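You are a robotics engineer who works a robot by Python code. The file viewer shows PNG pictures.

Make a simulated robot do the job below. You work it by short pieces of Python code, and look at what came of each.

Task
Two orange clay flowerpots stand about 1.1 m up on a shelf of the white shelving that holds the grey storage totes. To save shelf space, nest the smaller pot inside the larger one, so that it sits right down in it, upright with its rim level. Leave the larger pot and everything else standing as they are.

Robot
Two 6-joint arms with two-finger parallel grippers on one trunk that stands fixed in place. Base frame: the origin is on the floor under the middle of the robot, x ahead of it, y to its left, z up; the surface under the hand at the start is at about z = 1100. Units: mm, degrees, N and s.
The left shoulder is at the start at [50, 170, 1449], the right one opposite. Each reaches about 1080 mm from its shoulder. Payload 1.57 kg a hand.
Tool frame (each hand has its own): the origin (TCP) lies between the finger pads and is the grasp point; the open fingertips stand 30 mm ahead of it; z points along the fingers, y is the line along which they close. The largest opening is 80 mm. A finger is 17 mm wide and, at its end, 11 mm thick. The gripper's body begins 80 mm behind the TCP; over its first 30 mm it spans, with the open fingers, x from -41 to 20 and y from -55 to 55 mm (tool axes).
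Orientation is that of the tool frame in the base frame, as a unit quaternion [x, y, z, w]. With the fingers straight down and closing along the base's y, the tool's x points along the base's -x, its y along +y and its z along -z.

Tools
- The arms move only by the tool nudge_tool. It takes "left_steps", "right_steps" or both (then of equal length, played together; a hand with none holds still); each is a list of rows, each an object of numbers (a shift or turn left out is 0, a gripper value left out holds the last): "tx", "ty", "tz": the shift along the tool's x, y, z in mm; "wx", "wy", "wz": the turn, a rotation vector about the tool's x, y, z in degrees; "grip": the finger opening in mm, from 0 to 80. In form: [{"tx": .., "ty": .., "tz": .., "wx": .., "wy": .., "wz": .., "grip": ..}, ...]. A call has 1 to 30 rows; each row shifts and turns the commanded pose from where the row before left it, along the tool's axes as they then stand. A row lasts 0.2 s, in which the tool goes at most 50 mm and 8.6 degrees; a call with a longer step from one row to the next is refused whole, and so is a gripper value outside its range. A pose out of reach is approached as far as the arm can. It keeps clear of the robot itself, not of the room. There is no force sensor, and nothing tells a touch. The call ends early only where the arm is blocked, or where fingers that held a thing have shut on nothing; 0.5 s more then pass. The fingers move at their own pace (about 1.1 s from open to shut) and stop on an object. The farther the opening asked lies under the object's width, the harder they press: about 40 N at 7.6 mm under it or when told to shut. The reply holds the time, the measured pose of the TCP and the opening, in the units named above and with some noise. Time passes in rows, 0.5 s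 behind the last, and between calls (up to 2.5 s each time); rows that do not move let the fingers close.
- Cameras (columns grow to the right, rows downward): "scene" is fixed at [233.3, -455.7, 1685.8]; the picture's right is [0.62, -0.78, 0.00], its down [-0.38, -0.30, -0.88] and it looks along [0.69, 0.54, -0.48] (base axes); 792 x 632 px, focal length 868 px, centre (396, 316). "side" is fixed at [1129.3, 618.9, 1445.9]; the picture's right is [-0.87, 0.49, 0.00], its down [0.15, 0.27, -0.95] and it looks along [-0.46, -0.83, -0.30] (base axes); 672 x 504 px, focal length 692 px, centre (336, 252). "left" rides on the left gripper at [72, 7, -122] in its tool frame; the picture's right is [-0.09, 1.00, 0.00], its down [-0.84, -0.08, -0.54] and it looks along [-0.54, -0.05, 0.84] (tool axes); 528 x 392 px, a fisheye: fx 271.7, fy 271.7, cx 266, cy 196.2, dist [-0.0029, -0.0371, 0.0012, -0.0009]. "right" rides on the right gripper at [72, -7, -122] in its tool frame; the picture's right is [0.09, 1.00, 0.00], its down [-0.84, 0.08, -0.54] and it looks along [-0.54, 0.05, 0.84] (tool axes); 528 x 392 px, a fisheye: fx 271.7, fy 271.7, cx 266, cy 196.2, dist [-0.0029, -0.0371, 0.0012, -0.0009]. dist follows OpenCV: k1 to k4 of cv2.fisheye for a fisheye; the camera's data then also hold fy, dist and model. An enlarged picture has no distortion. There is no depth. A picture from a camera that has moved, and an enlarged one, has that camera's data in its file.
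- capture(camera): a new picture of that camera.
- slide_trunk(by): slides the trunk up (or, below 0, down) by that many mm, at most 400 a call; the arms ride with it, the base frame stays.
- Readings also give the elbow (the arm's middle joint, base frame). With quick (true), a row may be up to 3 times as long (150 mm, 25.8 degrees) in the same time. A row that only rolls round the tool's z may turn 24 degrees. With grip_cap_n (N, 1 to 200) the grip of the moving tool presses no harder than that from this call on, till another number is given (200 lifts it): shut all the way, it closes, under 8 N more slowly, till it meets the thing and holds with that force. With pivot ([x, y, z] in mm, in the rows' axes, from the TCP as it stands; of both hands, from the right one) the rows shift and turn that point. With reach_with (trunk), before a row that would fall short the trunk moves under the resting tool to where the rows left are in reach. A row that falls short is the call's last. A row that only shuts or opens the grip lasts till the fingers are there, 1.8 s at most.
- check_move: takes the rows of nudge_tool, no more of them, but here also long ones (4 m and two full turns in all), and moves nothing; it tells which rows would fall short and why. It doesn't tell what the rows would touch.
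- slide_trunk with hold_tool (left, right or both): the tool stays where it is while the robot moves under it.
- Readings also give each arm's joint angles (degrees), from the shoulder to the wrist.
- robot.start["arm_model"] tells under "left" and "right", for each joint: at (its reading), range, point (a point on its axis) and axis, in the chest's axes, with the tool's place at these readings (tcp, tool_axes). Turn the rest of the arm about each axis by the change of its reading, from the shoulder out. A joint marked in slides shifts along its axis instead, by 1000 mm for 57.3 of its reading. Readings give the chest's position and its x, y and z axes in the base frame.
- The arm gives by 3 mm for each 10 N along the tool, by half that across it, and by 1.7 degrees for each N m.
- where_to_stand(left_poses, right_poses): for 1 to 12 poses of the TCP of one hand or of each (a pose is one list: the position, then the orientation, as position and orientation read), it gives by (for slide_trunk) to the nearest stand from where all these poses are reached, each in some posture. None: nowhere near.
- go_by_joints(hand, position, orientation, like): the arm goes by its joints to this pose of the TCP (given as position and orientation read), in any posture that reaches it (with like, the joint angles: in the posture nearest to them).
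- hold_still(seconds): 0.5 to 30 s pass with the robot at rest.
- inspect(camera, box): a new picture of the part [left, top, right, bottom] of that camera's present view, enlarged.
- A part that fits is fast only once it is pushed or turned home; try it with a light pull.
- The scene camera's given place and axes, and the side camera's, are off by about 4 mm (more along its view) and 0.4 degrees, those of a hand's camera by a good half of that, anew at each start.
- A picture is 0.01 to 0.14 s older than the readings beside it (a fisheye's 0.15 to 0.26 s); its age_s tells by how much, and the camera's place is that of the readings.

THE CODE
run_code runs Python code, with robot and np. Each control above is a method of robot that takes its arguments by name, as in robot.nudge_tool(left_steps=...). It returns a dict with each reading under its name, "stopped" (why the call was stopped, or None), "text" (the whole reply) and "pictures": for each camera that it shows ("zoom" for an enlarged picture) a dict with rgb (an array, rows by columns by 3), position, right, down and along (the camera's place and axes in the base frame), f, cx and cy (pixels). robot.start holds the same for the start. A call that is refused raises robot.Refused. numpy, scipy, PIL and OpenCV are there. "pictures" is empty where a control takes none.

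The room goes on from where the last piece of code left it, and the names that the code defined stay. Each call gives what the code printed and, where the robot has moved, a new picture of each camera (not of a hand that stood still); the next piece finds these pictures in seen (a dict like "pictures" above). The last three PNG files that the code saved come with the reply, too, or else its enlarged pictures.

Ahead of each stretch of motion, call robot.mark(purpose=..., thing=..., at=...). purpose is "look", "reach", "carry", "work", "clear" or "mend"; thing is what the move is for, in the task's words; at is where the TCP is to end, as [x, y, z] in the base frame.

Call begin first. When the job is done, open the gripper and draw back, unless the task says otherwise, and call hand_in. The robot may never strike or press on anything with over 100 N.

Request:
begin()

```text
The code runs in /workdir/runs/start0.
clock: 0.0
left_position: [652.0, 169.7, 1228.6]
left_orientation: [0.0, 1.0, 0.001, 0.0]
left_grip_width: 80.1
left_joint angles: [0.0, 0.0, 5.4, 6.1, 0.0, -90.0, 0.0]
left_elbow: [549.9, 170.4, 1447.0]
right_position: [794.3, -169.7, 1229.3]
right_orientation: [0.0, 1.0, -0.001, 0.0]
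right_grip_width: 79.9
right_joint angles: [0.0, 0.0, 8.5, 11.1, 0.0, -90.0, 0.0]
right_elbow: [692.8, -172.8, 1448.8]
trunk travel left (down, up): [-954.0, 16.0]
chest position: [0.5, -0.3, 1448.8]
chest axes: [[1.0, 0.0, -0.0007], [0.0, 1.0, 0.0], [0.0007, 0.0, 1.0]]
at 0 s; pictures: scene, right, left, side
```

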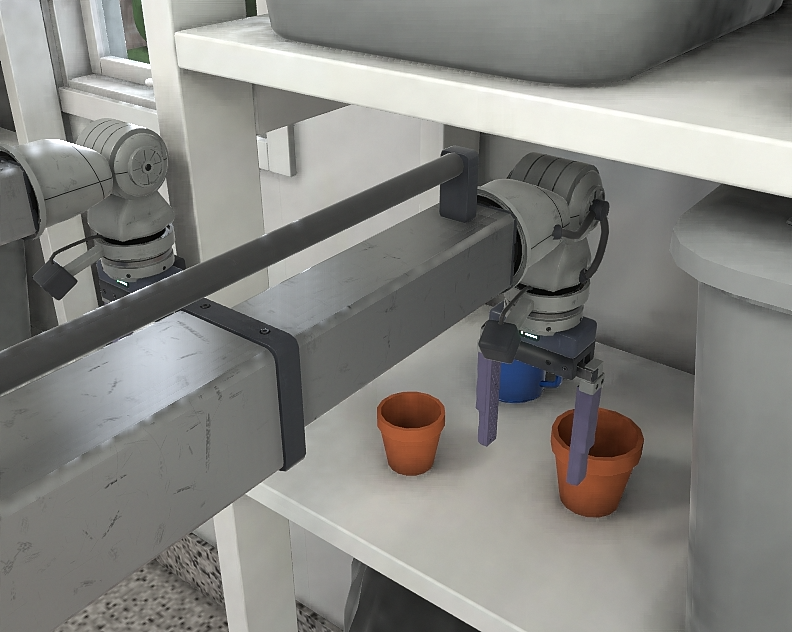

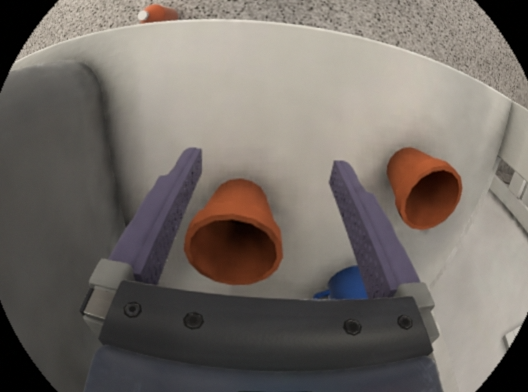

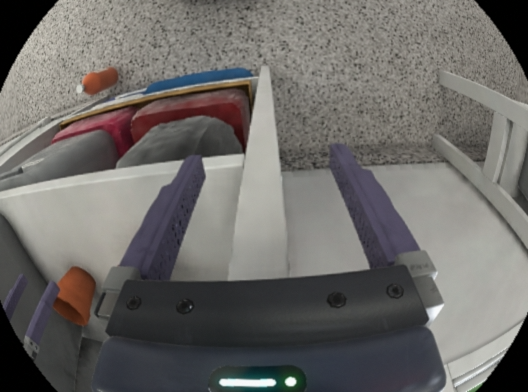

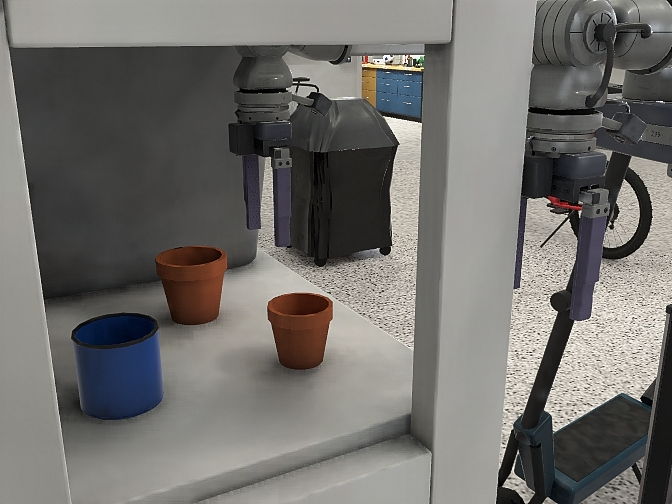

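```python
import json
from PIL import Image
s=robot.start
print(s.keys())
print(s['arm_model'])
for k,p in s['pictures'].items():
    print(k,{a:b for a,b in p.items() if a!='rgb'})
Z={}
def insp(name,cam,box):
    r=robot.inspect(camera=cam,box=box)
    p=r['pictures']['zoom']; Z[name]=p
    Image.fromarray(p['rgb']).save(name+'.png')
    print(name,p['rgb'].shape,{a:b for a,b in p.items() if a!='rgb'})
insp('sc_small','scene',[345,380,477,485])
insp('sc_big','scene',[520,395,680,523])
insp('sd_small','side',[240,282,364,375])
```

```text
dict_keys(['stopped', 'text', 'clock', 'left_position', 'left_orientation', 'left_grip_width', 'left_joint angles', 'left_elbow', 'right_position', 'right_orientation', 'right_grip_width', 'right_joint angles', 'right_elbow', 'trunk travel left (down, up)', 'chest position', 'chest axes', 'pictures', 'arm_model'])
{'left': {'at': [0.0, 0.0, 5.39, 6.1, 0.0, -90.0, 0.0], 'range': [[-107.0, 107.0], [0.0, 0.0], [0.0, 14.0], [0.0, 14.0], [-164.0, 164.0], [-115.0, 115.0], [-172.0, 172.0]], 'point': [[49.0, 170.0, -109.3], [48.9, 170.0, 0.7], [423.0, 170.0, 1.0], [549.5, 170.0, 1.1], [549.5, 170.0, 1.1], [649.5, 170.0, 1.2], [649.6, 170.0, -63.8]], 'axis': [[-0.0007, 0.0, 1.0], [0.0, 0.0, 0.0], [1.0, 0.0, 0.0007], [1.0, 0.0, 0.0007], [-1.0, 0.0, -0.0007], [0.0, -1.0, -0.0001], [-0.0007, -0.0001, 1.0]], 'slides': [False, False, True, True, False, False, False], 'tcp': [649.7, 170.0, -218.8], 'tool_axes': [[-1.0, 0.0, -0.0007], [0.0, 1.0, 0.0001], [0.0007, 0.0001, -1.0]]}, 'right': {'at': [0.0, 0.0, 8.52, 11.11, 0.0, -90.0, 0.0], 'range': [[-107.0, 107.0], [0.0, 0.0], [0.0, 14.0], [0.0, 14.0], [-164.0, 164.0], [-115.0, 115.0], [-172.0, 172.0]], 'point': [[49.0, -170.0, -109.3], [48.9, -170.0, 0.7], [477.6, -170.0, 1.0], [691.5, -170.0, 1.2], [691.5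, -170.0, 1.2], [791.5, -170.0, 1.3], [791.5, -170.0, -63.7]], 'axis': [[0.0007, 0.0, -1.0], [0.0, 0.0, 0.0], [1.0, 0.0, 0.0007], [1.0, 0.0, 0.0007], [1.0, 0.0, 0.0007], [0.0, -1.0, 0.0001], [0.0007, -0.0001, -1.0]], 'slides': [False, False, True, True, False, False, False], 'tcp': [791.6, -170.0, -218.7], 'tool_axes': [[-1.0, 0.0, -0.0007], [0.0, 1.0, -0.0001], [0.0007, -0.0001, -1.0]]}}
scene {'position': array([ 233.3, -455.7, 1685.8]), 'right': array([ 0.6212, -0.7837,  0.    ]), 'down': array([-0.379 , -0.3004, -0.8753]), 'along': array([ 0.6859,  0.5437, -0.4836]), 'f': 868.2, 'cx': 396.0, 'cy': 316.0, 'age_s': 0.113}
right {'position': array([ 721.1, -176.1, 1349.1]), 'right': array([-9.200e-02,  9.958e-01,  5.000e-04]), 'down': array([0.8371, 0.077 , 0.5416]), 'along': array([ 0.5393,  0.0503, -0.8407]), 'f': 271.7, 'cx': 266.0, 'cy': 196.2, 'fy': 271.7, 'dist': array([-0.0029, -0.0371,  0.0012, -0.0009]), 'model': 'fisheye', 'age_s': 0.188}
left {'position': array([ 579. ,  176.5, 1349.1]), 'right': array([9.160e-02, 9.958e-01, 1.000e-04]), 'down': array([ 0.838 , -0.0771,  0.5402]), 'along': array([ 0.5379, -0.0494, -0.8415]), 'f': 271.7, 'cx': 266.0, 'cy': 196.2, 'fy': 271.7, 'dist': array([-0.0029, -0.0371,  0.0012, -0.0009]), 'model': 'fisheye', 'age_s': 0.204}
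side {'position': array([1129.3,  618.9, 1445.9]), 'right': array([-0.874 ,  0.4858,  0.    ]), 'down': array([ 0.1473,  0.265 , -0.9529]), 'along': array([-0.463 , -0.8329, -0.3032]), 'f': 692.4, 'cx': 336.0, 'cy': 252.0, 'age_s': 0.077}
sc_small (632, 792, 3) {'position': array([ 233.3, -455.7, 1685.8]), 'right': array([ 0.6212, -0.7837,  0.    ]), 'down': array([-0.379 , -0.3004, -0.8753]), 'along': array([ 0.6859,  0.5437, -0.4836]), 'f': 5209.2, 'cx': 306.0, 'cy': -383.0, 'age_s': 0.113}
sc_big (632, 792, 3) {'position': array([ 233.3, -455.7, 1685.8]), 'right': array([ 0.6212, -0.7837,  0.    ]), 'down': array([-0.379 , -0.3004, -0.8753]), 'along': array([ 0.6859,  0.5437, -0.4836]), 'f': 4286.8, 'cx': -611.2, 'cy': -390.1, 'age_s': 0.113}
sd_small (504, 672, 3) {'position': array([1129.3,  618.9, 1445.9]), 'right': array([-0.874 ,  0.4858,  0.    ]), 'down': array([ 0.1473,  0.265 , -0.9529]), 'along': array([-0.463 , -0.8329, -0.3032]), 'f': 3752.2, 'cx': 520.3, 'cy': -162.6, 'age_s': 0.077}
at 0 s; pictures: sc_small.png, sc_big.png, sd_small.png
```

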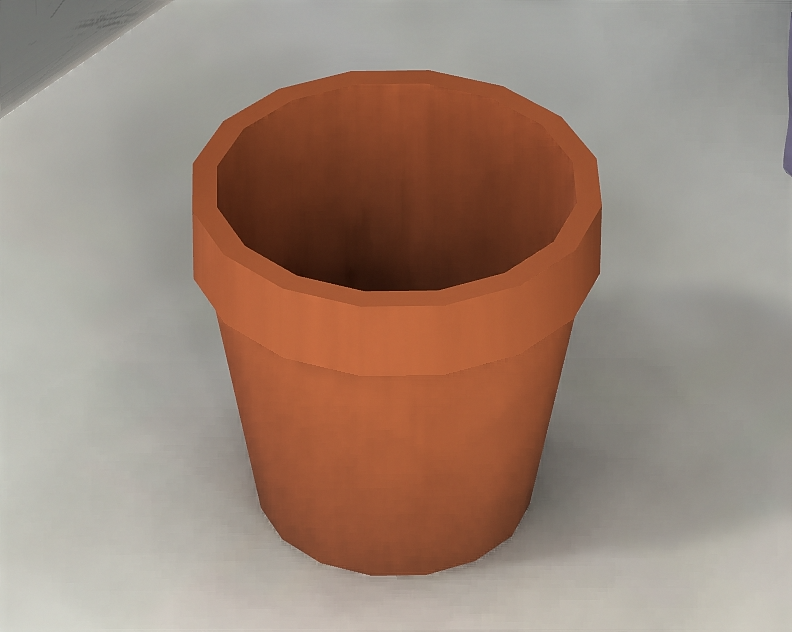

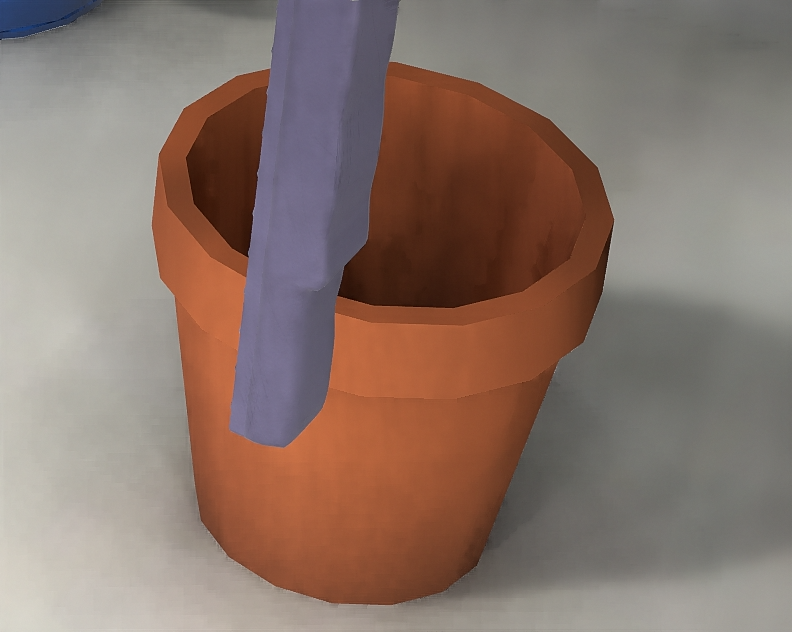

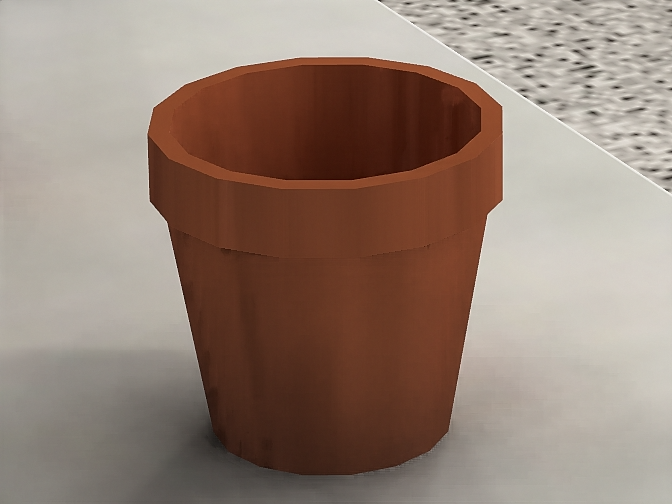

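```python
insp('sd_big','side',[130,238,254,331])
insp('r_small','right',[360,135,492,240])
insp('r_big','right',[150,165,320,295])
```

```text
sd_big (504, 672, 3) {'position': array([1129.3,  618.9, 1445.9]), 'right': array([-0.874 ,  0.4858,  0.    ]), 'down': array([ 0.1473,  0.265 , -0.9529]), 'along': array([-0.463 , -0.8329, -0.3032]), 'f': 3752.2, 'cx': 1116.4, 'cy': 75.9, 'age_s': 0.077}
r_small (528, 528, 3) {'position': array([ 721.1, -176.1, 1349.1]), 'right': array([-9.200e-02,  9.958e-01,  5.000e-04]), 'down': array([0.8371, 0.077 , 0.5416]), 'along': array([ 0.5393,  0.0503, -0.8407]), 'f': 647.7, 'cx': -233.8, 'cy': 294.3, 'age_s': 0.188}
r_big (528, 528, 3) {'position': array([ 721.1, -176.1, 1349.1]), 'right': array([-9.200e-02,  9.958e-01,  5.000e-04]), 'down': array([0.8371, 0.077 , 0.5416]), 'along': array([ 0.5393,  0.0503, -0.8407]), 'f': 762.5, 'cx': 366.6, 'cy': 154.6, 'age_s': 0.188}
at 0 s; pictures: sd_big.png, r_small.png, r_big.png
```

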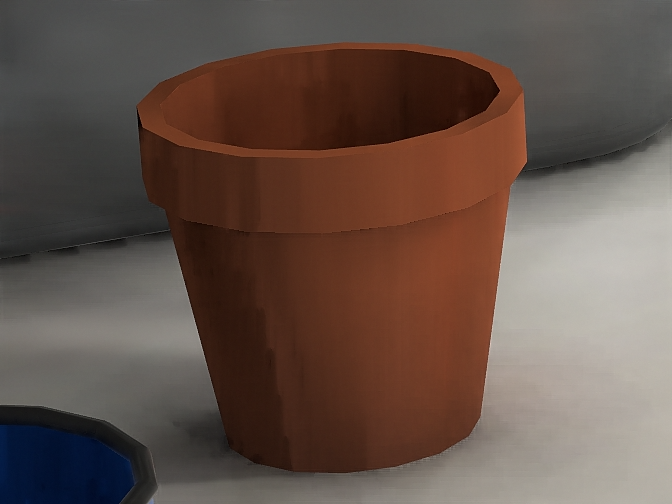

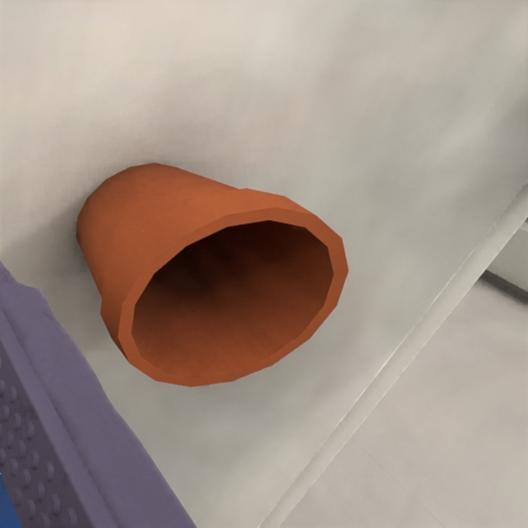

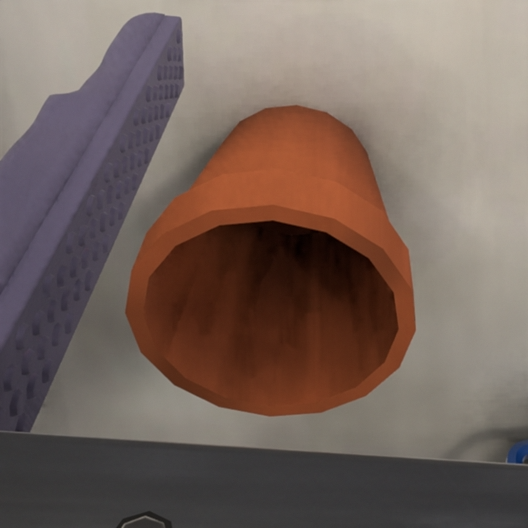

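```python
from scipy.optimize import least_squares
from scipy.spatial.transform import Rotation as Rot
import cv2
def ray(p,u,v):
    d=p['along']+p['right']*(u-p['cx'])/p['f']+p['down']*(v-p['cy'])/p['f']
    return np.array(p['position']),d/np.linalg.norm(d)
def onz(p,u,v,z):
    o,d=ray(p,u,v); return o+d*(z-o[2])/d[2]
def proj(p,X):
    X=np.atleast_2d(X)-p['position']; z=X@p['along']
    return np.c_[p['cx']+p['f']*(X@p['right'])/z,p['cy']+p['f']*(X@p['down'])/z]
def circ(P):
    P=np.array(P)[:,:2]; A=np.c_[2*P,np.ones(len(P))]; b=(P**2).sum(1)
    c=np.linalg.lstsq(A,b,rcond=None)[0]; r=np.sqrt(c[2]+c[0]**2+c[1]**2)
    return np.r_[c[:2],r,np.std(np.linalg.norm(P-c[:2],axis=1))]
small_out={'sc_small':[(352,72),(428,70),(500,85),(562,117),(597,159),(602,206),(437,305),(357,306),(193,212),(193,164),(224,121),(280,90)],
'sd_small':[(148,135),(154,108),(186,84),(238,66),(302,57),(369,57),(430,66),(477,84),(502,107),(502,133),(423,177),(352,189),(280,189),(213,179),(167,159)],
'r_small':[(348,270),(341,238),(315,215),(274,207),(225,216),(120,338),(129,364),(156,381),(192,386),(235,380),(277,361),(313,335),(338,303)]}
small_in={'sc_small':[(217,168),(244,128),(293,100),(356,85),(426,84),(490,96),(543,124),(574,162),(577,203),(553,243),(505,273),(438,290),(365,290),(296,275),(245,245),(218,207)]}
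small_bot={'sc_small':[(262,508),(281,538),(320,562),(371,575),(426,574),(476,561),(512,536),(529,505)],
'sd_small':[(213,430),(228,451),(260,467),(305,475),(353,475),(397,466),(431,450),(448,430)],
'r_small':[(77,237),(79,212),(92,191),(109,175),(131,165),(155,163)]}
big_out={'sc_big':[(152,222),(159,154),(184,108),(238,76),(393,62),(476,81),(549,118),(598,168),(614,221),(598,270),(545,306),(465,324),(376,322)],
'sd_big':[(137,107),(160,83),(207,63),(270,49),(340,42),(409,44),(470,53),(510,70),(524,92),(503,116),(455,137),(386,152),(312,159),(240,157),(180,146),(143,127)],
'r_big':[(126,311),(133,269),(160,233),(212,209),(273,204),(330,215),(380,247),(410,283),(415,327),(403,364),(370,396),(323,412),(271,416),(219,407),(173,384),(140,351)]}
big_in={'sc_big':[(186,158),(207,118),(254,90),(196,205),(373,305),(452,308),(522,292),(568,259),(585,215)],
'sd_big':[(160,106),(168,125),(198,139),(249,149),(315,150),(385,144),(447,129),(486,111),(500,90),(489,72),(454,58),(402,50),(340,48)]}
big_bot={'sc_big':[(201,518),(228,556),(274,585),(332,602),(392,604),(444,592),(477,566)],
'sd_big':[(229,445),(254,462),(297,471),(349,472),(399,465),(442,452),(471,434),(481,415)],
'r_big':[(240,121),(267,108),(297,105),(326,112),(351,128),(367,152)]}
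def fitc(D,z0):
    def res(x):
        return np.concatenate([[np.linalg.norm(onz(Z[k],u,v,x[2])[:2]-x[:2])-x[3] for u,v in pts] for k,pts in D.items()])
    k=list(D)[0]; c=circ([onz(Z[k],u,v,z0) for u,v in D[k]])
    r=least_squares(res,[c[0],c[1],z0,c[2]])
    print('joint',r.x.round(1),np.std(r.fun).round(2))
    for k in D: print('  ',k,circ([onz(Z[k],u,v,r.x[2]) for u,v in D[k]]).round(2))
    return r.x
so=fitc(small_out,1165); sb=fitc(small_bot,1100); bo=fitc(big_out,1180); bb=fitc(big_bot,1100)
for D,z in((small_in,so[2]),(big_in,bo[2])):
    for k in D: print('in',k,circ([onz(Z[k],u,v,z) for u,v in D[k]]).round(2))
```

```text
joint [ 825.6   -8.1 1165.4   35.9] 1.94
   sc_small [ 8.2254e+02 -8.6100e+00  3.5670e+01  2.1000e-01]
   sd_small [ 8.2508e+02 -8.1000e+00  3.5740e+01  2.1000e-01]
   r_small [ 8.2876e+02 -7.3000e+00  3.6470e+01  2.3000e-01]
joint [ 824.7   -8.4 1098.5   24. ] 1.29
   sc_small [ 8.2336e+02 -8.1900e+00  2.4370e+01  1.0000e-01]
   sd_small [ 8.2439e+02 -9.2000e+00  2.4340e+01  7.0000e-02]
   r_small [ 8.2737e+02 -8.9700e+00  2.3520e+01  1.9000e-01]
joint [ 890.2 -186.6 1179.8   44.1] 2.27
   sc_big [ 888.29 -184.84   44.32    1.24]
   sd_big [ 8.8863e+02 -1.8528e+02  4.3560e+01  2.1000e-01]
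   r_big [ 8.9303e+02 -1.8929e+02  4.4780e+01  4.1000e-01]
joint [ 888.9 -186.7 1098.1   28.3] 1.25
   sc_big [ 8.9010e+02 -1.8524e+02  3.0000e+01  1.6000e-01]
   sd_big [ 8.8758e+02 -1.8811e+02  2.9890e+01  9.0000e-02]
   r_big [ 8.9283e+02 -1.8892e+02  3.0360e+01  4.0000e-02]
in sc_small [ 8.2264e+02 -8.5700e+00  3.1450e+01  1.8000e-01]
in sc_big [ 8.8878e+02 -1.8530e+02  3.8340e+01  1.0000e-01]
in sd_big [ 8.8852e+02 -1.8562e+02  3.8280e+01  2.3000e-01]
at 0 s; pictures: none, as the robot has not moved
```

```python
np.set_printoptions(suppress=True,precision=2,linewidth=150)
P=robot.start['pictures']; sc=P['scene']; sd=P['side']
def onx(p,u,v,x):
    o,d=ray(p,u,v); return o+d*(x-o[0])/d[0]
a=onz(sc,265,485,1099); b=onz(sc,520,630,1099); print('front edge',a,b)
xf=(a[0]+b[0])/2
print('upper lower edge',onx(sc,178,68,xf),onx(sc,790,197,xf))
print('post',onx(sc,195,250,xf),onx(sc,172,250,xf))
# vertex phases
for nm,D,z in(('small',small_out,so[2]),('big',big_out,bo[2])):
    for k in D:
        Q=np.array([onz(Z[k],u,v,z) for u,v in D[k]]); c=circ(Q)
        an=np.arctan2(Q[:,1]-c[1],Q[:,0]-c[0]); print(nm,k,np.degrees(np.angle(np.exp(16j*an).mean()))/16, abs(np.exp(16j*an).mean()))
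for rows in ([{'tz':20}],[{'tz':50}],[{'tz':110}],[{'tz':-14}],[{'tz':-50}],[{'wy':-45}]):
    try:
        r=robot.check_move(right_steps=rows); print(rows,r['text'])
    except Exception as e: print(rows,'ERR',e)
r=robot.check_move(right_steps=[{'tz':110}],left_steps=[{'tz':110}]); print(r)
insp('sc_wrist','scene',[400,100,680,323])
insp('sd_fing','side',[200,150,340,255])
insp('sc_fing','scene',[440,340,640,500])
```

```text
front edge [ 698.44   85.78 1099.  ] [ 700.85 -218.74 1099.  ]
upper lower edge [ 699.64  148.1  1515.12] [ 699.64 -350.88 1519.51]
post [ 699.64  155.29 1345.12] [ 699.64  190.89 1335.01]
small sc_small 5.645587141679279 0.9711870070967497
small sd_small 4.774083773150638 0.989331572817622
small r_small 5.943139933225728 0.9673223910674835
big sc_big 2.151053389672318 0.907554339189728
big sd_big 0.34677377726257314 0.9241429653248002
big r_big 1.1655419000613156 0.9476820825585869
[{'tz': 20}] right hand would fall short: row 1 (row 1: the arm can't take that pose from this posture; short by 20.0 mm and 0.0 degrees; no clear posture reaches the last pose from here; with reach_with the robot looks for a place from which the rows are in reach)
[{'tz': 50}] right hand would fall short: row 1 (row 1: the arm can't take that pose from this posture; short by 49.0 mm and 0.0 degrees; the last pose is in reach with the trunk moved by -50.0 mm; with reach_with the robot looks for a place from which the rows are in reach)
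[{'tz': 110}] right hand would fall short: row 1 (row 1: the arm can't take that pose from this posture; short by 110.0 mm and 0.0 degrees; no clear posture reaches the last pose from here; with reach_with the robot looks for a place from which the rows are in reach)
[{'tz': -14}] right hand would fall short: row 1 (row 1: the arm can't take that pose from this posture; short by 14.0 mm and 0.0 degrees; no clear posture reaches the last pose from here; with reach_with the robot looks for a place from which the rows are in reach)
[{'tz': -50}] right hand would fall short: row 1 (row 1: the arm can't take that pose from this posture; short by 51.0 mm and 0.0 degrees; no clear posture reaches the last pose from here; with reach_with the robot looks for a place from which the rows are in reach)
[{'wy': -45}] right hand would fall short: row 1 (row 1: the arm can't take that pose from this posture; short by 2.0 mm and 38.0 degrees; no clear posture reaches the last pose from here; with reach_with the robot looks for a place from which the rows are in reach)
{'stopped': None, 'text': "left hand would fall short: row 1 (row 1: the arm can't take that pose from this posture; short by 110.0 mm and 0.0 degrees; no clear posture reaches the last pose from here; with reach_with the robot looks for a place from which the rows are in reach)\nright hand would fall short: row 1 (row 1: the arm can't take that pose from this posture; short by 110.0 mm and 0.0 degrees; no clear posture reaches the last pose from here; with reach_with the robot looks for a place from which the rows are in reach)", 'left hand would fall short': "row 1 (row 1: the arm can't take that pose from this posture; short by 110.0 mm and 0.0 degrees; no clear posture reaches the last pose from here; with reach_with the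 robot looks for a place from which the rows are in reach)", 'right hand would fall short': "row 1 (row 1: the arm can't take that pose from this posture; short by 110.0 mm and 0.0 degrees; no clear posture reaches the last pose from here; with reach_with the robot looks for a place from which the rows are in reach)", 'pictures': {}}
sc_wrist (632, 792, 3) {'position': array([ 233.3, -455.7, 1685.8]), 'right': array([ 0.62, -0.78,  0.  ]), 'down': array([-0.38, -0.3 , -0.88]), 'along': array([ 0.69,  0.54, -0.48]), 'f': 2455.8, 'cx': -11.3, 'cy': 611.6, 'age_s': 0.113}
sd_fing (504, 672, 3) {'position': array([1129.3,  618.9, 1445.9]), 'right': array([-0.87,  0.49,  0.  ]), 'down': array([ 0.15,  0.27, -0.95]), 'along': array([-0.46, -0.83, -0.3 ]), 'f': 3323.3, 'cx': 652.8, 'cy': 489.6, 'age_s': 0.077}
sc_fing (632, 792, 3) {'position': array([ 233.3, -455.7, 1685.8]), 'right': array([ 0.62, -0.78,  0.  ]), 'down': array([-0.38, -0.3 , -0.88]), 'along': array([ 0.69,  0.54, -0.48]), 'f': 3429.4, 'cx': -172.8, 'cy': -94.8, 'age_s': 0.113}
at 0 s; pictures: scene, side, sc_wrist.png, sd_fing.png, sc_fing.png
```

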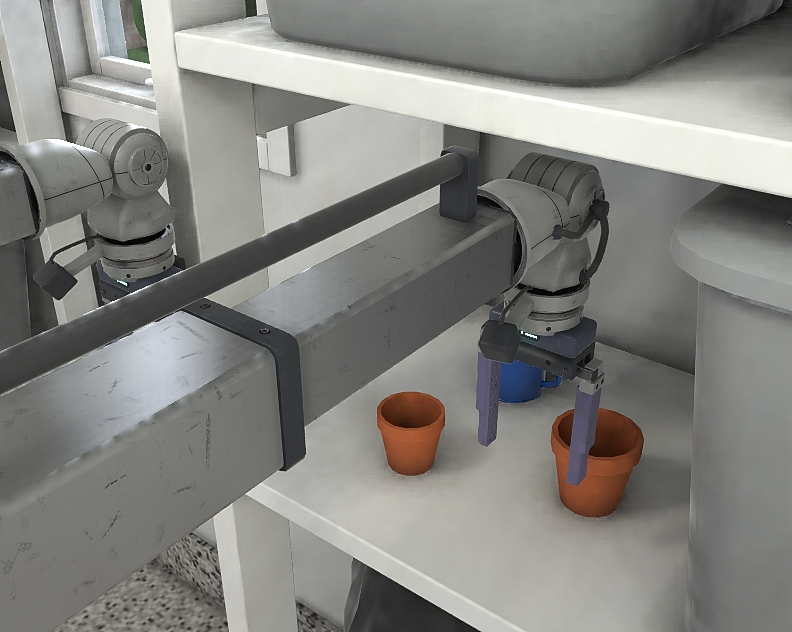

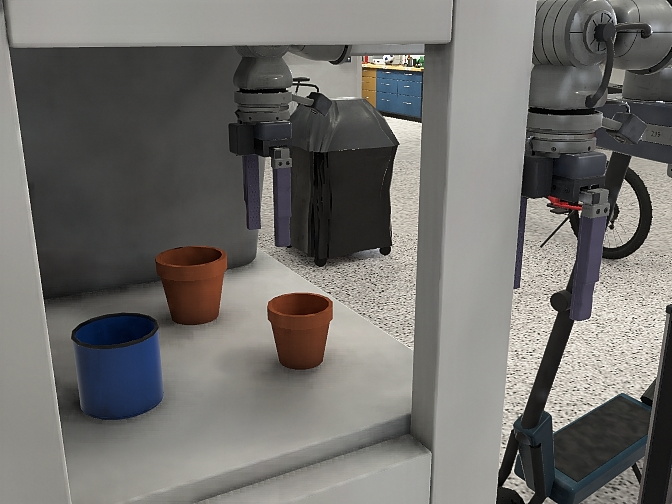

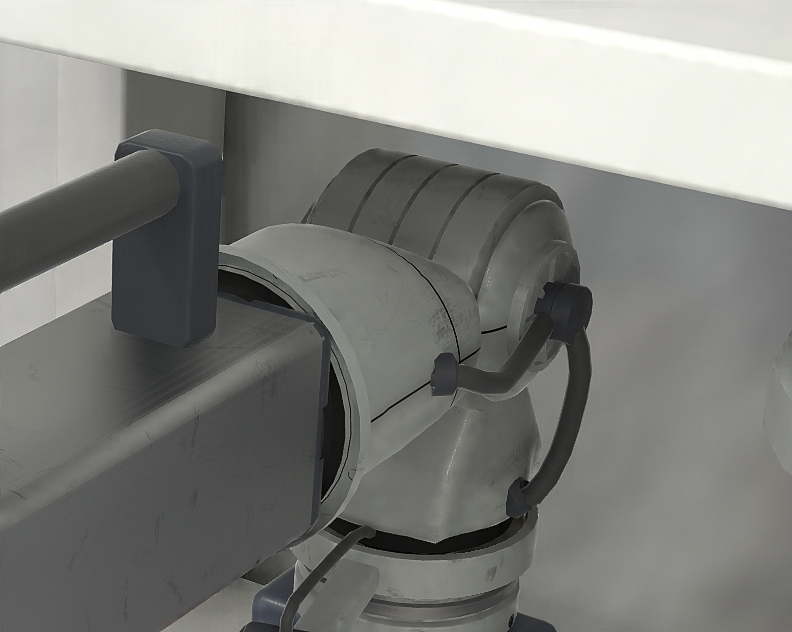

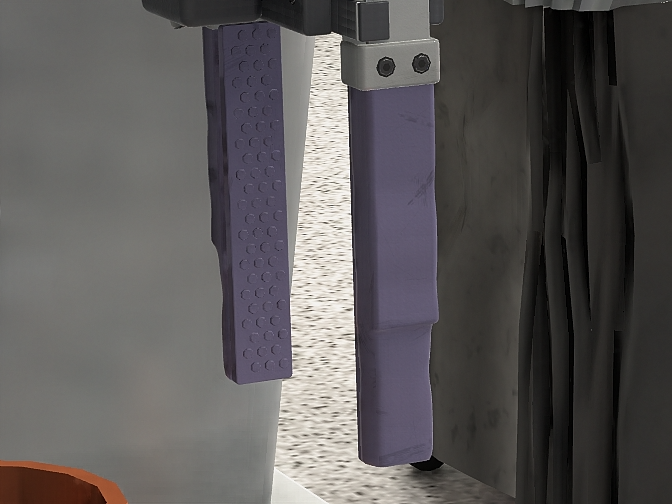

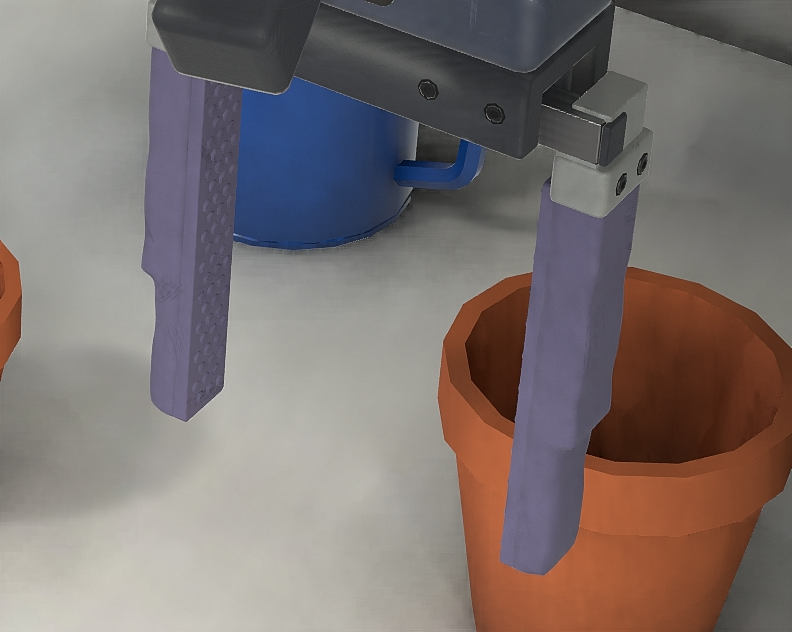

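```python
T0=np.array(robot.start['right_position']); R0=Rot.from_quat(robot.start['right_orientation'])
def tp(T,R,v): return T+R.apply(v)
obs=[('sc_fing',(8.5,40,30),(187,421)),('sc_fing',(-8.5,40,30),(223,388)),('sc_fing',(8.5,-40,30),(501,563)),
('sd_fing',(-8.5,-40,30),(238,384)),('sd_fing',(8.5,-40,30),(292,377)),('sd_fing',(-8.5,40,30),(359,457)),
('r_big',(8.5,-40,30),(181,17)),('r_big',(-8.5,-40,30),(184,84))]
for k,v,uv in obs:
    X=tp(T0,R0,v); q=proj(Z[k],X)[0]; d=(X-Z[k]['position'])@Z[k]['along']
    print(k,v,q,uv,'mm err',(np.array(uv)-q)*d/Z[k]['f'])
def tri(L):
    A=np.zeros((3,3));b=np.zeros(3)
    for p,u,v in L:
        o,d=ray(p,u,v); M=np.eye(3)-np.outer(d,d); A+=M; b+=M@o
    X=np.linalg.solve(A,b)
    return X,[np.linalg.norm(np.cross(X-ray(p,u,v)[0],ray(p,u,v)[1])).round(1) for p,u,v in L]
print(tri([(Z['sc_fing'],501,563),(Z['sd_fing'],292,377)]),tp(T0,R0,(8.5,-40,30)))
r=robot.capture(camera='right'); print(r['text'])
insp('r_fingL','right',[300,135,400,235])
insp('sd_lfing','side',[490,200,650,330])
insp('sd_mug','side',[50,305,200,425])
```

```text
sc_fing (8.5, 40, 30) [207.51 419.05] (187, 421) mm err [-4.73  0.45]
sc_fing (-8.5, 40, 30) [247.08 384.08] (223, 388) mm err [-5.64  0.92]
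sc_fing (8.5, -40, 30) [517.15 558.54] (501, 563) mm err [-3.52  0.97]
sd_fing (-8.5, -40, 30) [227.63 370.69] (238, 384) mm err [2.86 3.67]
sd_fing (8.5, -40, 30) [284.7  362.69] (292, 377) mm err [2.03 3.98]
sd_fing (-8.5, 40, 30) [346.34 444.9 ] (359, 457) mm err [3.24 3.09]
r_big (8.5, -40, 30) [177.04  13.1 ] (181, 17) mm err [0.83 0.81]
r_big (-8.5, -40, 30) [180.28  85.31] (184, 84) mm err [ 0.82 -0.29]
(array([ 785.46, -206.1 , 1196.25]), [np.float64(0.3), np.float64(0.3)]) [ 785.8  -209.76 1199.38]
taken
r_fingL (528, 528, 3) {'position': array([ 721.1, -176.1, 1349.1]), 'right': array([-0.09,  1.  ,  0.  ]), 'down': array([0.84, 0.08, 0.54]), 'along': array([ 0.54,  0.05, -0.84]), 'f': 1242.7, 'cx': -156.5, 'cy': 322.3, 'age_s': 0.188}
sd_lfing (504, 672, 3) {'position': array([1129.3,  618.9, 1445.9]), 'right': array([-0.87,  0.49,  0.  ]), 'down': array([ 0.15,  0.27, -0.95]), 'along': array([-0.46, -0.83, -0.3 ]), 'f': 2684.2, 'cx': -571.2, 'cy': 201.6, 'age_s': 0.077}
sd_mug (504, 672, 3) {'position': array([1129.3,  618.9, 1445.9]), 'right': array([-0.87,  0.49,  0.  ]), 'down': array([ 0.15,  0.27, -0.95]), 'along': array([-0.46, -0.83, -0.3 ]), 'f': 2907.9, 'cx': 1222.2, 'cy': -222.6, 'age_s': 0.077}
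at 0 s; pictures: r_fingL.png, sd_lfing.png, sd_mug.png
```

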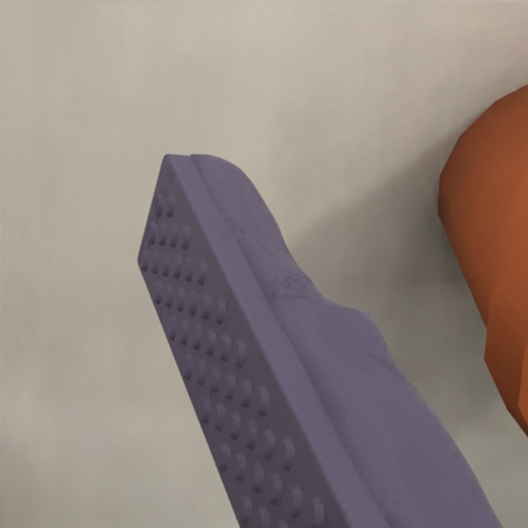

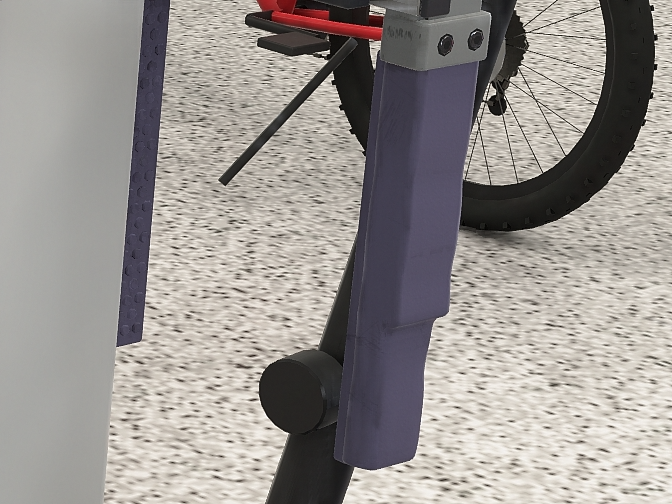

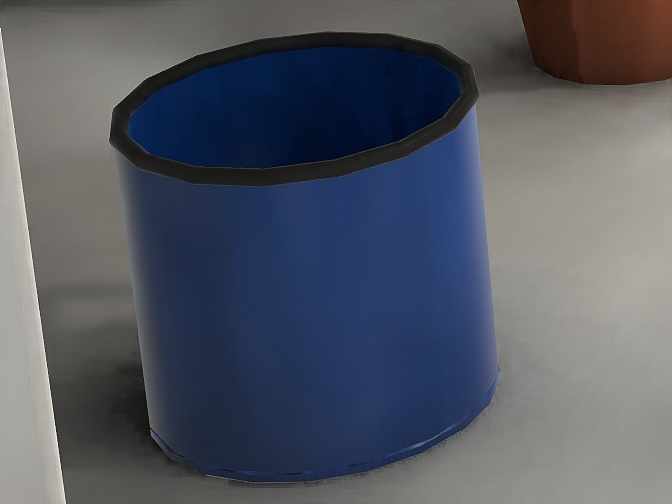

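```python
TL=np.array(robot.start['left_position']); RL=Rot.from_quat(robot.start['left_orientation'])
pts=[(k,tp(T0,R0,v),uv) for k,v,uv in obs]
pts+=[('r_fingL',tp(T0,R0,(8.5,40,30)),(166,154)),('r_fingL',tp(T0,R0,(-8.5,40,30)),(137,261)),
('sd_lfing',tp(TL,RL,(8.5,-40,30)),(142,341)),('sd_lfing',tp(TL,RL,(-8.5,40,30)),(335,459))]
cams={'sc':0,'sd':1,'r':2}
def corr(k,x):
    p=dict(Z[k]); i=cams[k.split('_')[0]]; c=x[6*i:6*i+6]
    M=np.c_[p['right'],p['down'],p['along']]
    p['position']=p['position']+M@c[:3]
    M2=M@Rot.from_rotvec(np.radians(c[3:])).as_matrix()
    p['right'],p['down'],p['along']=M2.T
    return p
def res(x):
    r=[x[0:6]/[3,3,5,.3,.3,.3],x[6:12]/[3,3,5,.3,.3,.3],x[12:18]/[1.7,1.7,2.5,.2,.2,.2]]
    for k,X,uv in pts:
        p=corr(k,x); d=(X-p['position'])@p['along']
        r.append((proj(p,X)[0]-uv)*d/p['f']/0.5)
    sx,sy,sz,sr,srb,bx,by,bz,br,brb,z0=x[18:29]
    for D,c,z,rad in((small_out,(sx,sy),sz,sr),(small_bot,(sx,sy),z0,srb),(big_out,(bx,by),bz,br),(big_bot,(bx,by),z0,brb)):
        for k in D:
            p=corr(k,x)
            r.append(np.array([np.linalg.norm(onz(p,u,v,z)[:2]-c)-rad for u,v in D[k]])/0.5)
    return np.concatenate(r)
big_out['sc_big']=big_out['sc_big'][1:]
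x0=np.r_[np.zeros(18),825,-8,1166,35.7,24.3,890,-186,1181,43.6,30,1100]
sol=least_squares(res,x0,loss='soft_l1'); X=sol.x
print(X[:18].reshape(3,6)); print(X[18:]); print(np.sqrt(np.diag(np.linalg.inv(sol.jac.T@sol.jac)))[18:], np.std(sol.fun))
# collar lower edges and mug
def zat(k,u,v,c,rad):
    p=corr(k,X); o,d=ray(p,u,v); oc=o[:2]-c
    t=np.roots([d[:2]@d[:2],2*oc@d[:2],oc@oc-rad**2]).real.min(); return (o+t*d)[2]
print('small collar',zat('sc_small',437,375,X[18:20],X[21]),zat('sc_small',437,305,X[18:20],X[21]))
print('big collar',zat('sc_big',460,399,X[23:25],X[26]),zat('sc_big',465,324,X[23:25],X[26]))
p=corr('sd_mug',X); print('mug',circ([onz(p,u,v,X[28]) for u,v in[(151,435),(165,460),(205,476),(262,483),(330,479),(400,462),(455,436),(490,405),(499,375)]]))
for k,D,z in(('sc_small',small_in,X[20]),('sc_big',big_in,X[25]),('sd_big',big_in,X[25])):
    print(k,circ([onz(corr(k,X),u,v,z) for u,v in D[k]]))
print('tote base',onz(sd,45,298,1100),onz(sd,150,280,1100),onz(sd,250,262,1100))
```

```text
[[ 1.58  0.42 -2.18  0.18  0.26  0.48]
 [-2.2  -2.24 -0.56  0.05 -0.03  0.08]
 [-1.26 -0.63  0.68  0.04 -0.05 -0.16]]
[ 826.18  -11.93 1167.42   35.82   24.38  889.69 -190.35 1182.02   43.86   29.71 1101.05]
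[0.43 0.42 0.31 0.12 0.21 0.38 0.44 0.34 0.13 0.24 0.38] 0.6543026307916282
small collar 1153.0177318409478 1167.5163088893219
big collar 1164.2934672966392 1182.265477937091
mug [1019.53  -21.11   40.09    0.36]
sc_small [826.24 -12.02  31.57   0.13]
sc_big [ 889.49 -190.35   38.41    0.13]
sd_big [ 889.63 -190.66   38.49    0.24]
tote base [1048.24 -343.25 1100.  ] [ 904.33 -345.4  1100.  ] [ 744.82 -351.71 1100.  ]
at 0 s; pictures: none, as the robot has not moved
```

```python
S=np.array([826.2,-11.9,1167.4]); B=np.array([889.6,-190.4,1182.0]); ZS=1101.0
Rdown=Rot.from_quat([0,1,0,0])
def ori(tilt,yaw): return Rot.from_euler('z',yaw,degrees=True)*Rot.from_euler('y',-tilt,degrees=True)*Rdown
LW=220.0
CORNER=np.array([8.5,0,30.])
def rows_from(poses,T,R,grip=None):
    rows=[]
    for T2,R2 in poses:
        t=R.inv().apply(T2-T); w=(R.inv()*R2).as_rotvec(degrees=True)
        row=dict(zip(('tx','ty','tz','wx','wy','wz'),map(float,np.r_[t,w])))
        if grip is not None: row['grip']=grip
        rows.append(row); T,R=T2,R2
    return rows
def ease(n): 
    u=np.arange(1,n+1)/n; return u*u*(3-2*u)
def pose(r): return np.array(r['right_position']),Rot.from_quat(r['right_orientation'])
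TILT,YAW1,YAW2=40,16.6,-10.0
R1=ori(TILT,YAW1); fw=np.array([np.cos(np.radians(YAW1)),np.sin(np.radians(YAW1)),0])
G=S-1.0*fw-np.array([0,0,9.5])-R1.apply(CORNER)
zw=T0[2]+LW
print('grasp',G,R1.as_matrix())
poses=[(np.r_[T0[:2]+(G-T0)[:2]*e,zw-LW*np.cos(np.radians(TILT*e))],ori(TILT*e,YAW1*e)) for e in ease(10)]
rows=rows_from(poses,T0,Rdown)
print(poses[-1][0]); print(robot.check_move(right_steps=rows)['text'])
print(robot.where_to_stand(right_poses=[list(G)+list(R1.as_quat())])['text'])
insp('l_view','left',[120,30,420,300])
```

```text
grasp [ 813.    -15.83 1186.35] [[-0.73 -0.29  0.62]
 [-0.22  0.96  0.18]
 [-0.64  0.   -0.77]]
[ 813.    -15.83 1280.77]
every row is in reach
by: None
l_view (528, 528, 3) {'position': array([ 579. ,  176.5, 1349.1]), 'right': array([0.09, 1.  , 0.  ]), 'down': array([ 0.84, -0.08,  0.54]), 'along': array([ 0.54, -0.05, -0.84]), 'f': 352.2, 'cx': 254.1, 'cy': 330.2, 'age_s': 0.204}
at 0 s; pictures: scene, side, l_view.png
```

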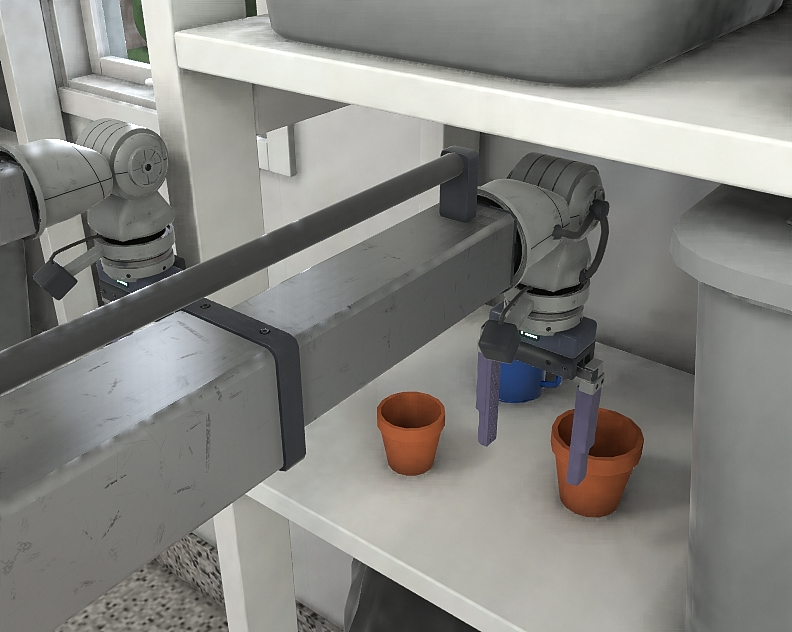

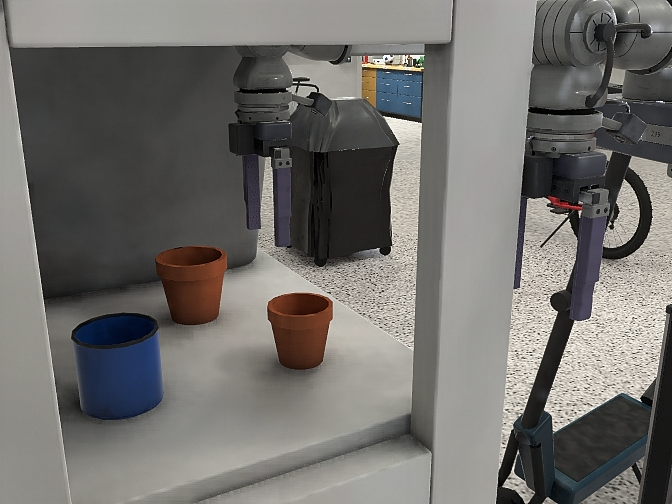

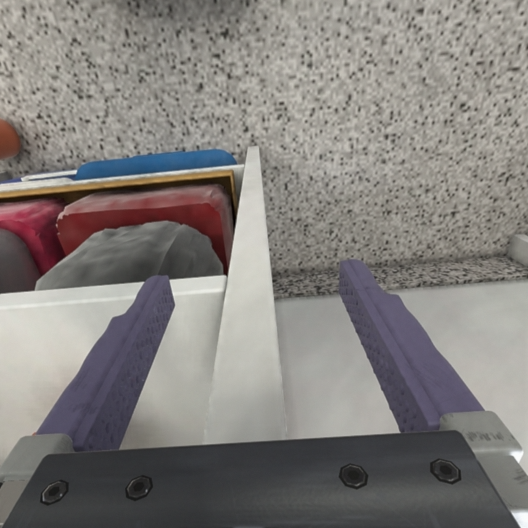

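```python
print('post/shelf corner',onz(Z['l_view'],226,277,1101),onz(Z['l_view'],10,293,1101))
robot.mark(purpose='reach',thing='smaller flowerpot',at=G.round(0).tolist())
r=robot.nudge_tool(right_steps=rows); print(r['text'])
T,R=pose(r); print(T-poses[-1][0],(R1.inv()*R).as_rotvec(degrees=True))
if r['stopped'] is None and np.linalg.norm(T-poses[-1][0])<6:
    r=robot.slide_trunk(by=-78); print(r['text'])
T,R=pose(r)
insp('sc_a','scene',[335,335,495,485])
insp('sd_a','side',[240,255,380,375])
insp('r_a','right',[170,30,370,230])
```

```text
post/shelf corner [ 687.58  145.   1101.  ] [ 685.54  -25.44 1101.  ]
clock: 2.6
left_position: [652.2, 170.0, 1228.7]
left_orientation: [0.0, 1.0, 0.001, -0.001]
left_grip_width: 80.1
left_joint angles: [0.0, 0.0, 5.4, 6.1, 0.0, -90.0, 0.0]
left_elbow: [549.9, 170.4, 1447.0]
right_position: [811.4, -16.5, 1279.7]
right_orientation: [-0.134, 0.93, 0.049, 0.339]
right_grip_width: 79.9
right_joint angles: [-10.3, 0.0, 5.5, 8.0, 5.4, -50.1, -8.2]
right_elbow: [576.1, -72.5, 1449.2]
right joints allow a turn about the tool's z of: [180.0, -160.0]
trunk travel left (down, up): [-954.0, 16.0]
chest position: [0.3, -0.1, 1448.8]
chest axes: [[1.0, 0.0, -0.0006], [0.0, 1.0, -0.0002], [0.0006, 0.0002, 1.0]]
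[-1.6  -0.67 -1.07] [ 0.11 -0.06  0.16]
clock: 4.2
left_position: [650.8, 170.2, 1149.9]
left_orientation: [0.0, 1.0, 0.001, -0.001]
left_grip_width: 80.1
left_joint angles: [0.0, 0.0, 5.4, 6.1, 0.0, -90.0, 0.0]
left_elbow: [551.3, 170.5, 1370.9]
right_position: [811.5, -16.1, 1202.1]
right_orientation: [-0.134, 0.93, 0.049, 0.339]
right_grip_width: 79.9
right_joint angles: [-10.3, 0.0, 5.5, 8.0, 5.4, -50.2, -8.2]
right_elbow: [577.4, -77.8, 1372.2]
trunk travel left (down, up): [-876.0, 94.0]
chest position: [1.2, -0.4, 1370.5]
chest axes: [[1.0, 0.0, -0.0005], [0.0, 1.0, -0.0001], [0.0005, 0.0001, 1.0]]
sc_a (632, 792, 3) {'position': array([ 233.3, -455.7, 1685.8]), 'right': array([ 0.62, -0.78,  0.  ]), 'down': array([-0.38, -0.3 , -0.88]), 'along': array([ 0.69,  0.54, -0.48]), 'f': 3658.0, 'cx': 315.9, 'cy': -80.1, 'age_s': 0.087}
sd_a (504, 672, 3) {'position': array([1129.3,  618.9, 1445.9]), 'right': array([-0.87,  0.49,  0.  ]), 'down': array([ 0.15,  0.27, -0.95]), 'along': array([-0.46, -0.83, -0.3 ]), 'f': 2907.9, 'cx': 445.2, 'cy': -12.6, 'age_s': 0.117}
r_a (528, 528, 3) {'position': array([ 684. ,  -61.3, 1247.9]), 'right': array([-0.35,  0.93, -0.06]), 'down': array([0.26, 0.16, 0.95]), 'along': array([ 0.9 ,  0.32, -0.29]), 'f': 580.9, 'cx': 251.9, 'cy': 446.0, 'age_s': 0.195}
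at 4 s; pictures: scene, right, left, side, sc_a.png, sd_a.png, r_a.png
```

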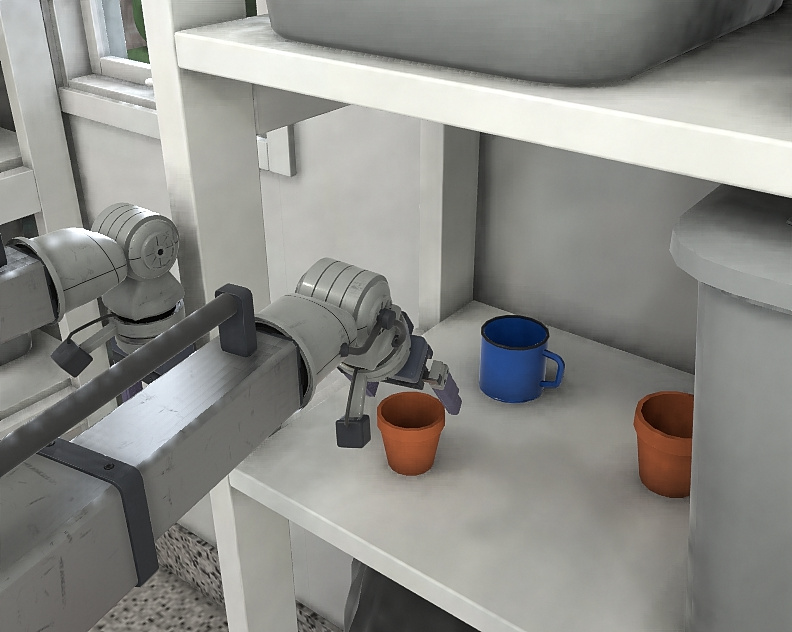

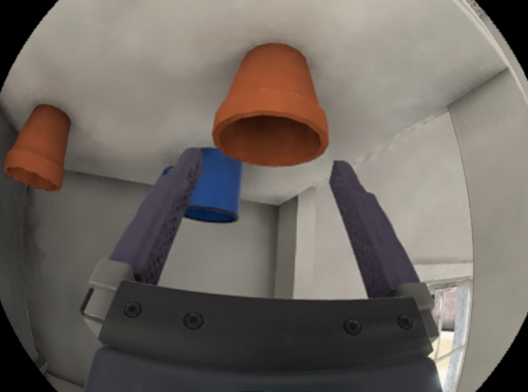

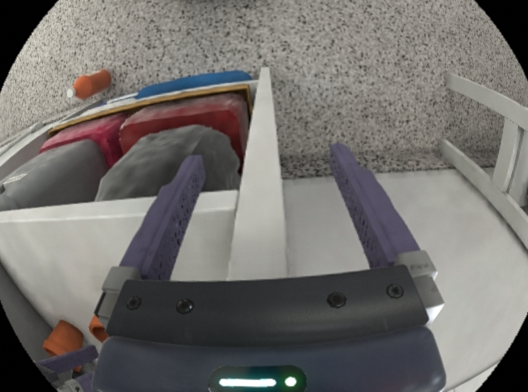

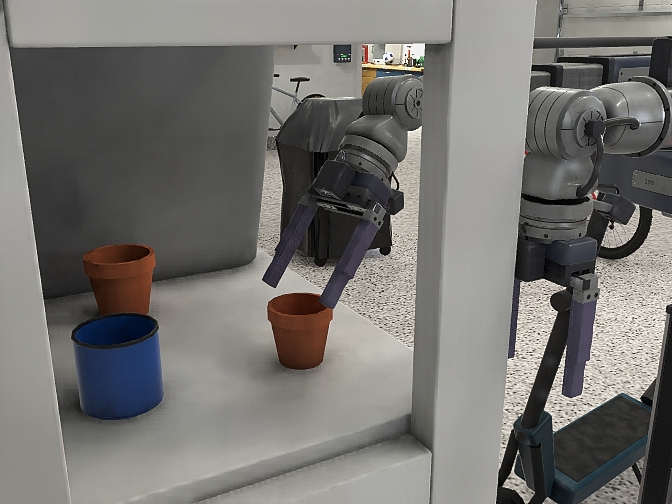

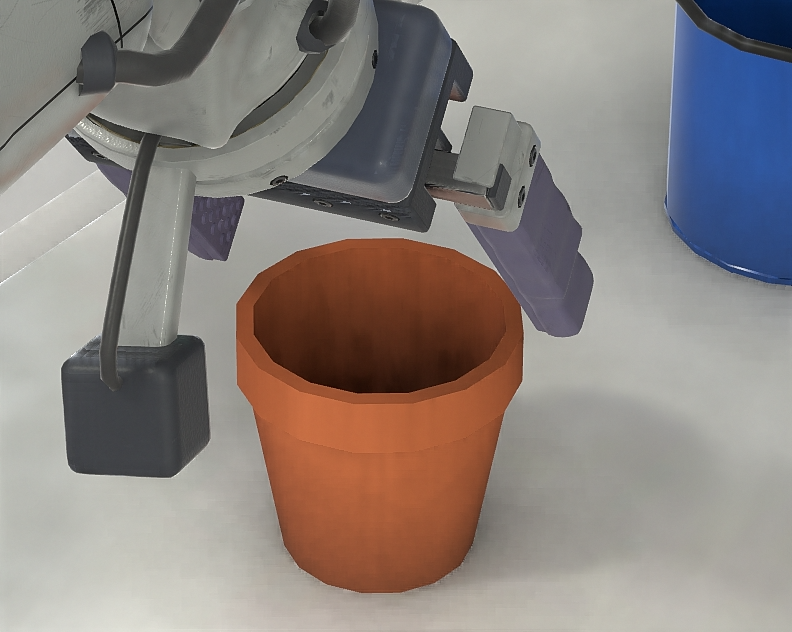

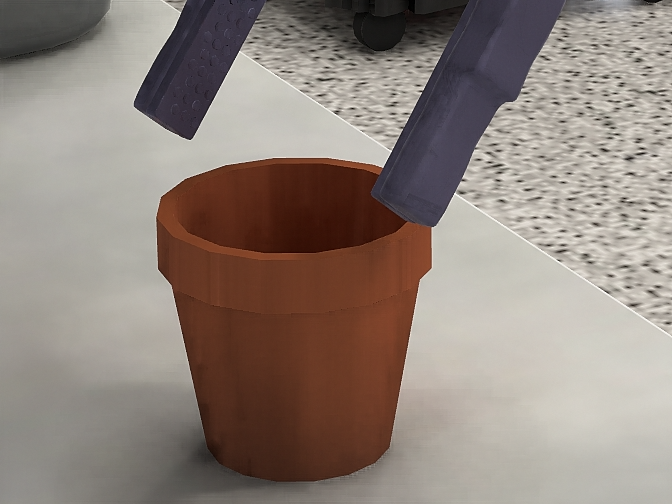

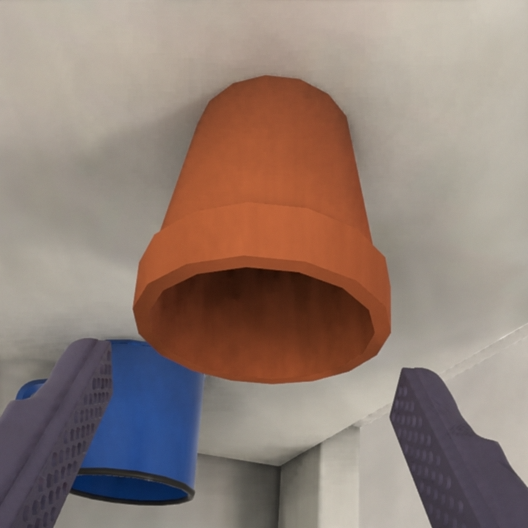

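```python
insp('sc_big2','scene',[590,382,750,510])
insp('sd_big2','side',[58,232,182,325])
insp('r_big2','right',[0,95,100,200])
```

```text
sc_big2 (632, 792, 3) {'position': array([ 233.3, -455.7, 1685.8]), 'right': array([ 0.62, -0.78,  0.  ]), 'down': array([-0.38, -0.3 , -0.88]), 'along': array([ 0.69,  0.54, -0.48]), 'f': 4286.8, 'cx': -956.9, 'cy': -325.9, 'age_s': 0.087}
sd_big2 (504, 672, 3) {'position': array([1129.3,  618.9, 1445.9]), 'right': array([-0.87,  0.49,  0.  ]), 'down': array([ 0.15,  0.27, -0.95]), 'along': array([-0.46, -0.83, -0.3 ]), 'f': 3752.2, 'cx': 1506.6, 'cy': 108.4, 'age_s': 0.117}
r_big2 (528, 528, 3) {'position': array([ 684. ,  -61.3, 1247.9]), 'right': array([-0.35,  0.93, -0.06]), 'down': array([0.26, 0.16, 0.95]), 'along': array([ 0.9 ,  0.32, -0.29]), 'f': 439.2, 'cx': 838.1, 'cy': 418.1, 'age_s': 0.195}
at 4 s; pictures: sc_big2.png, sd_big2.png, r_big2.png
```

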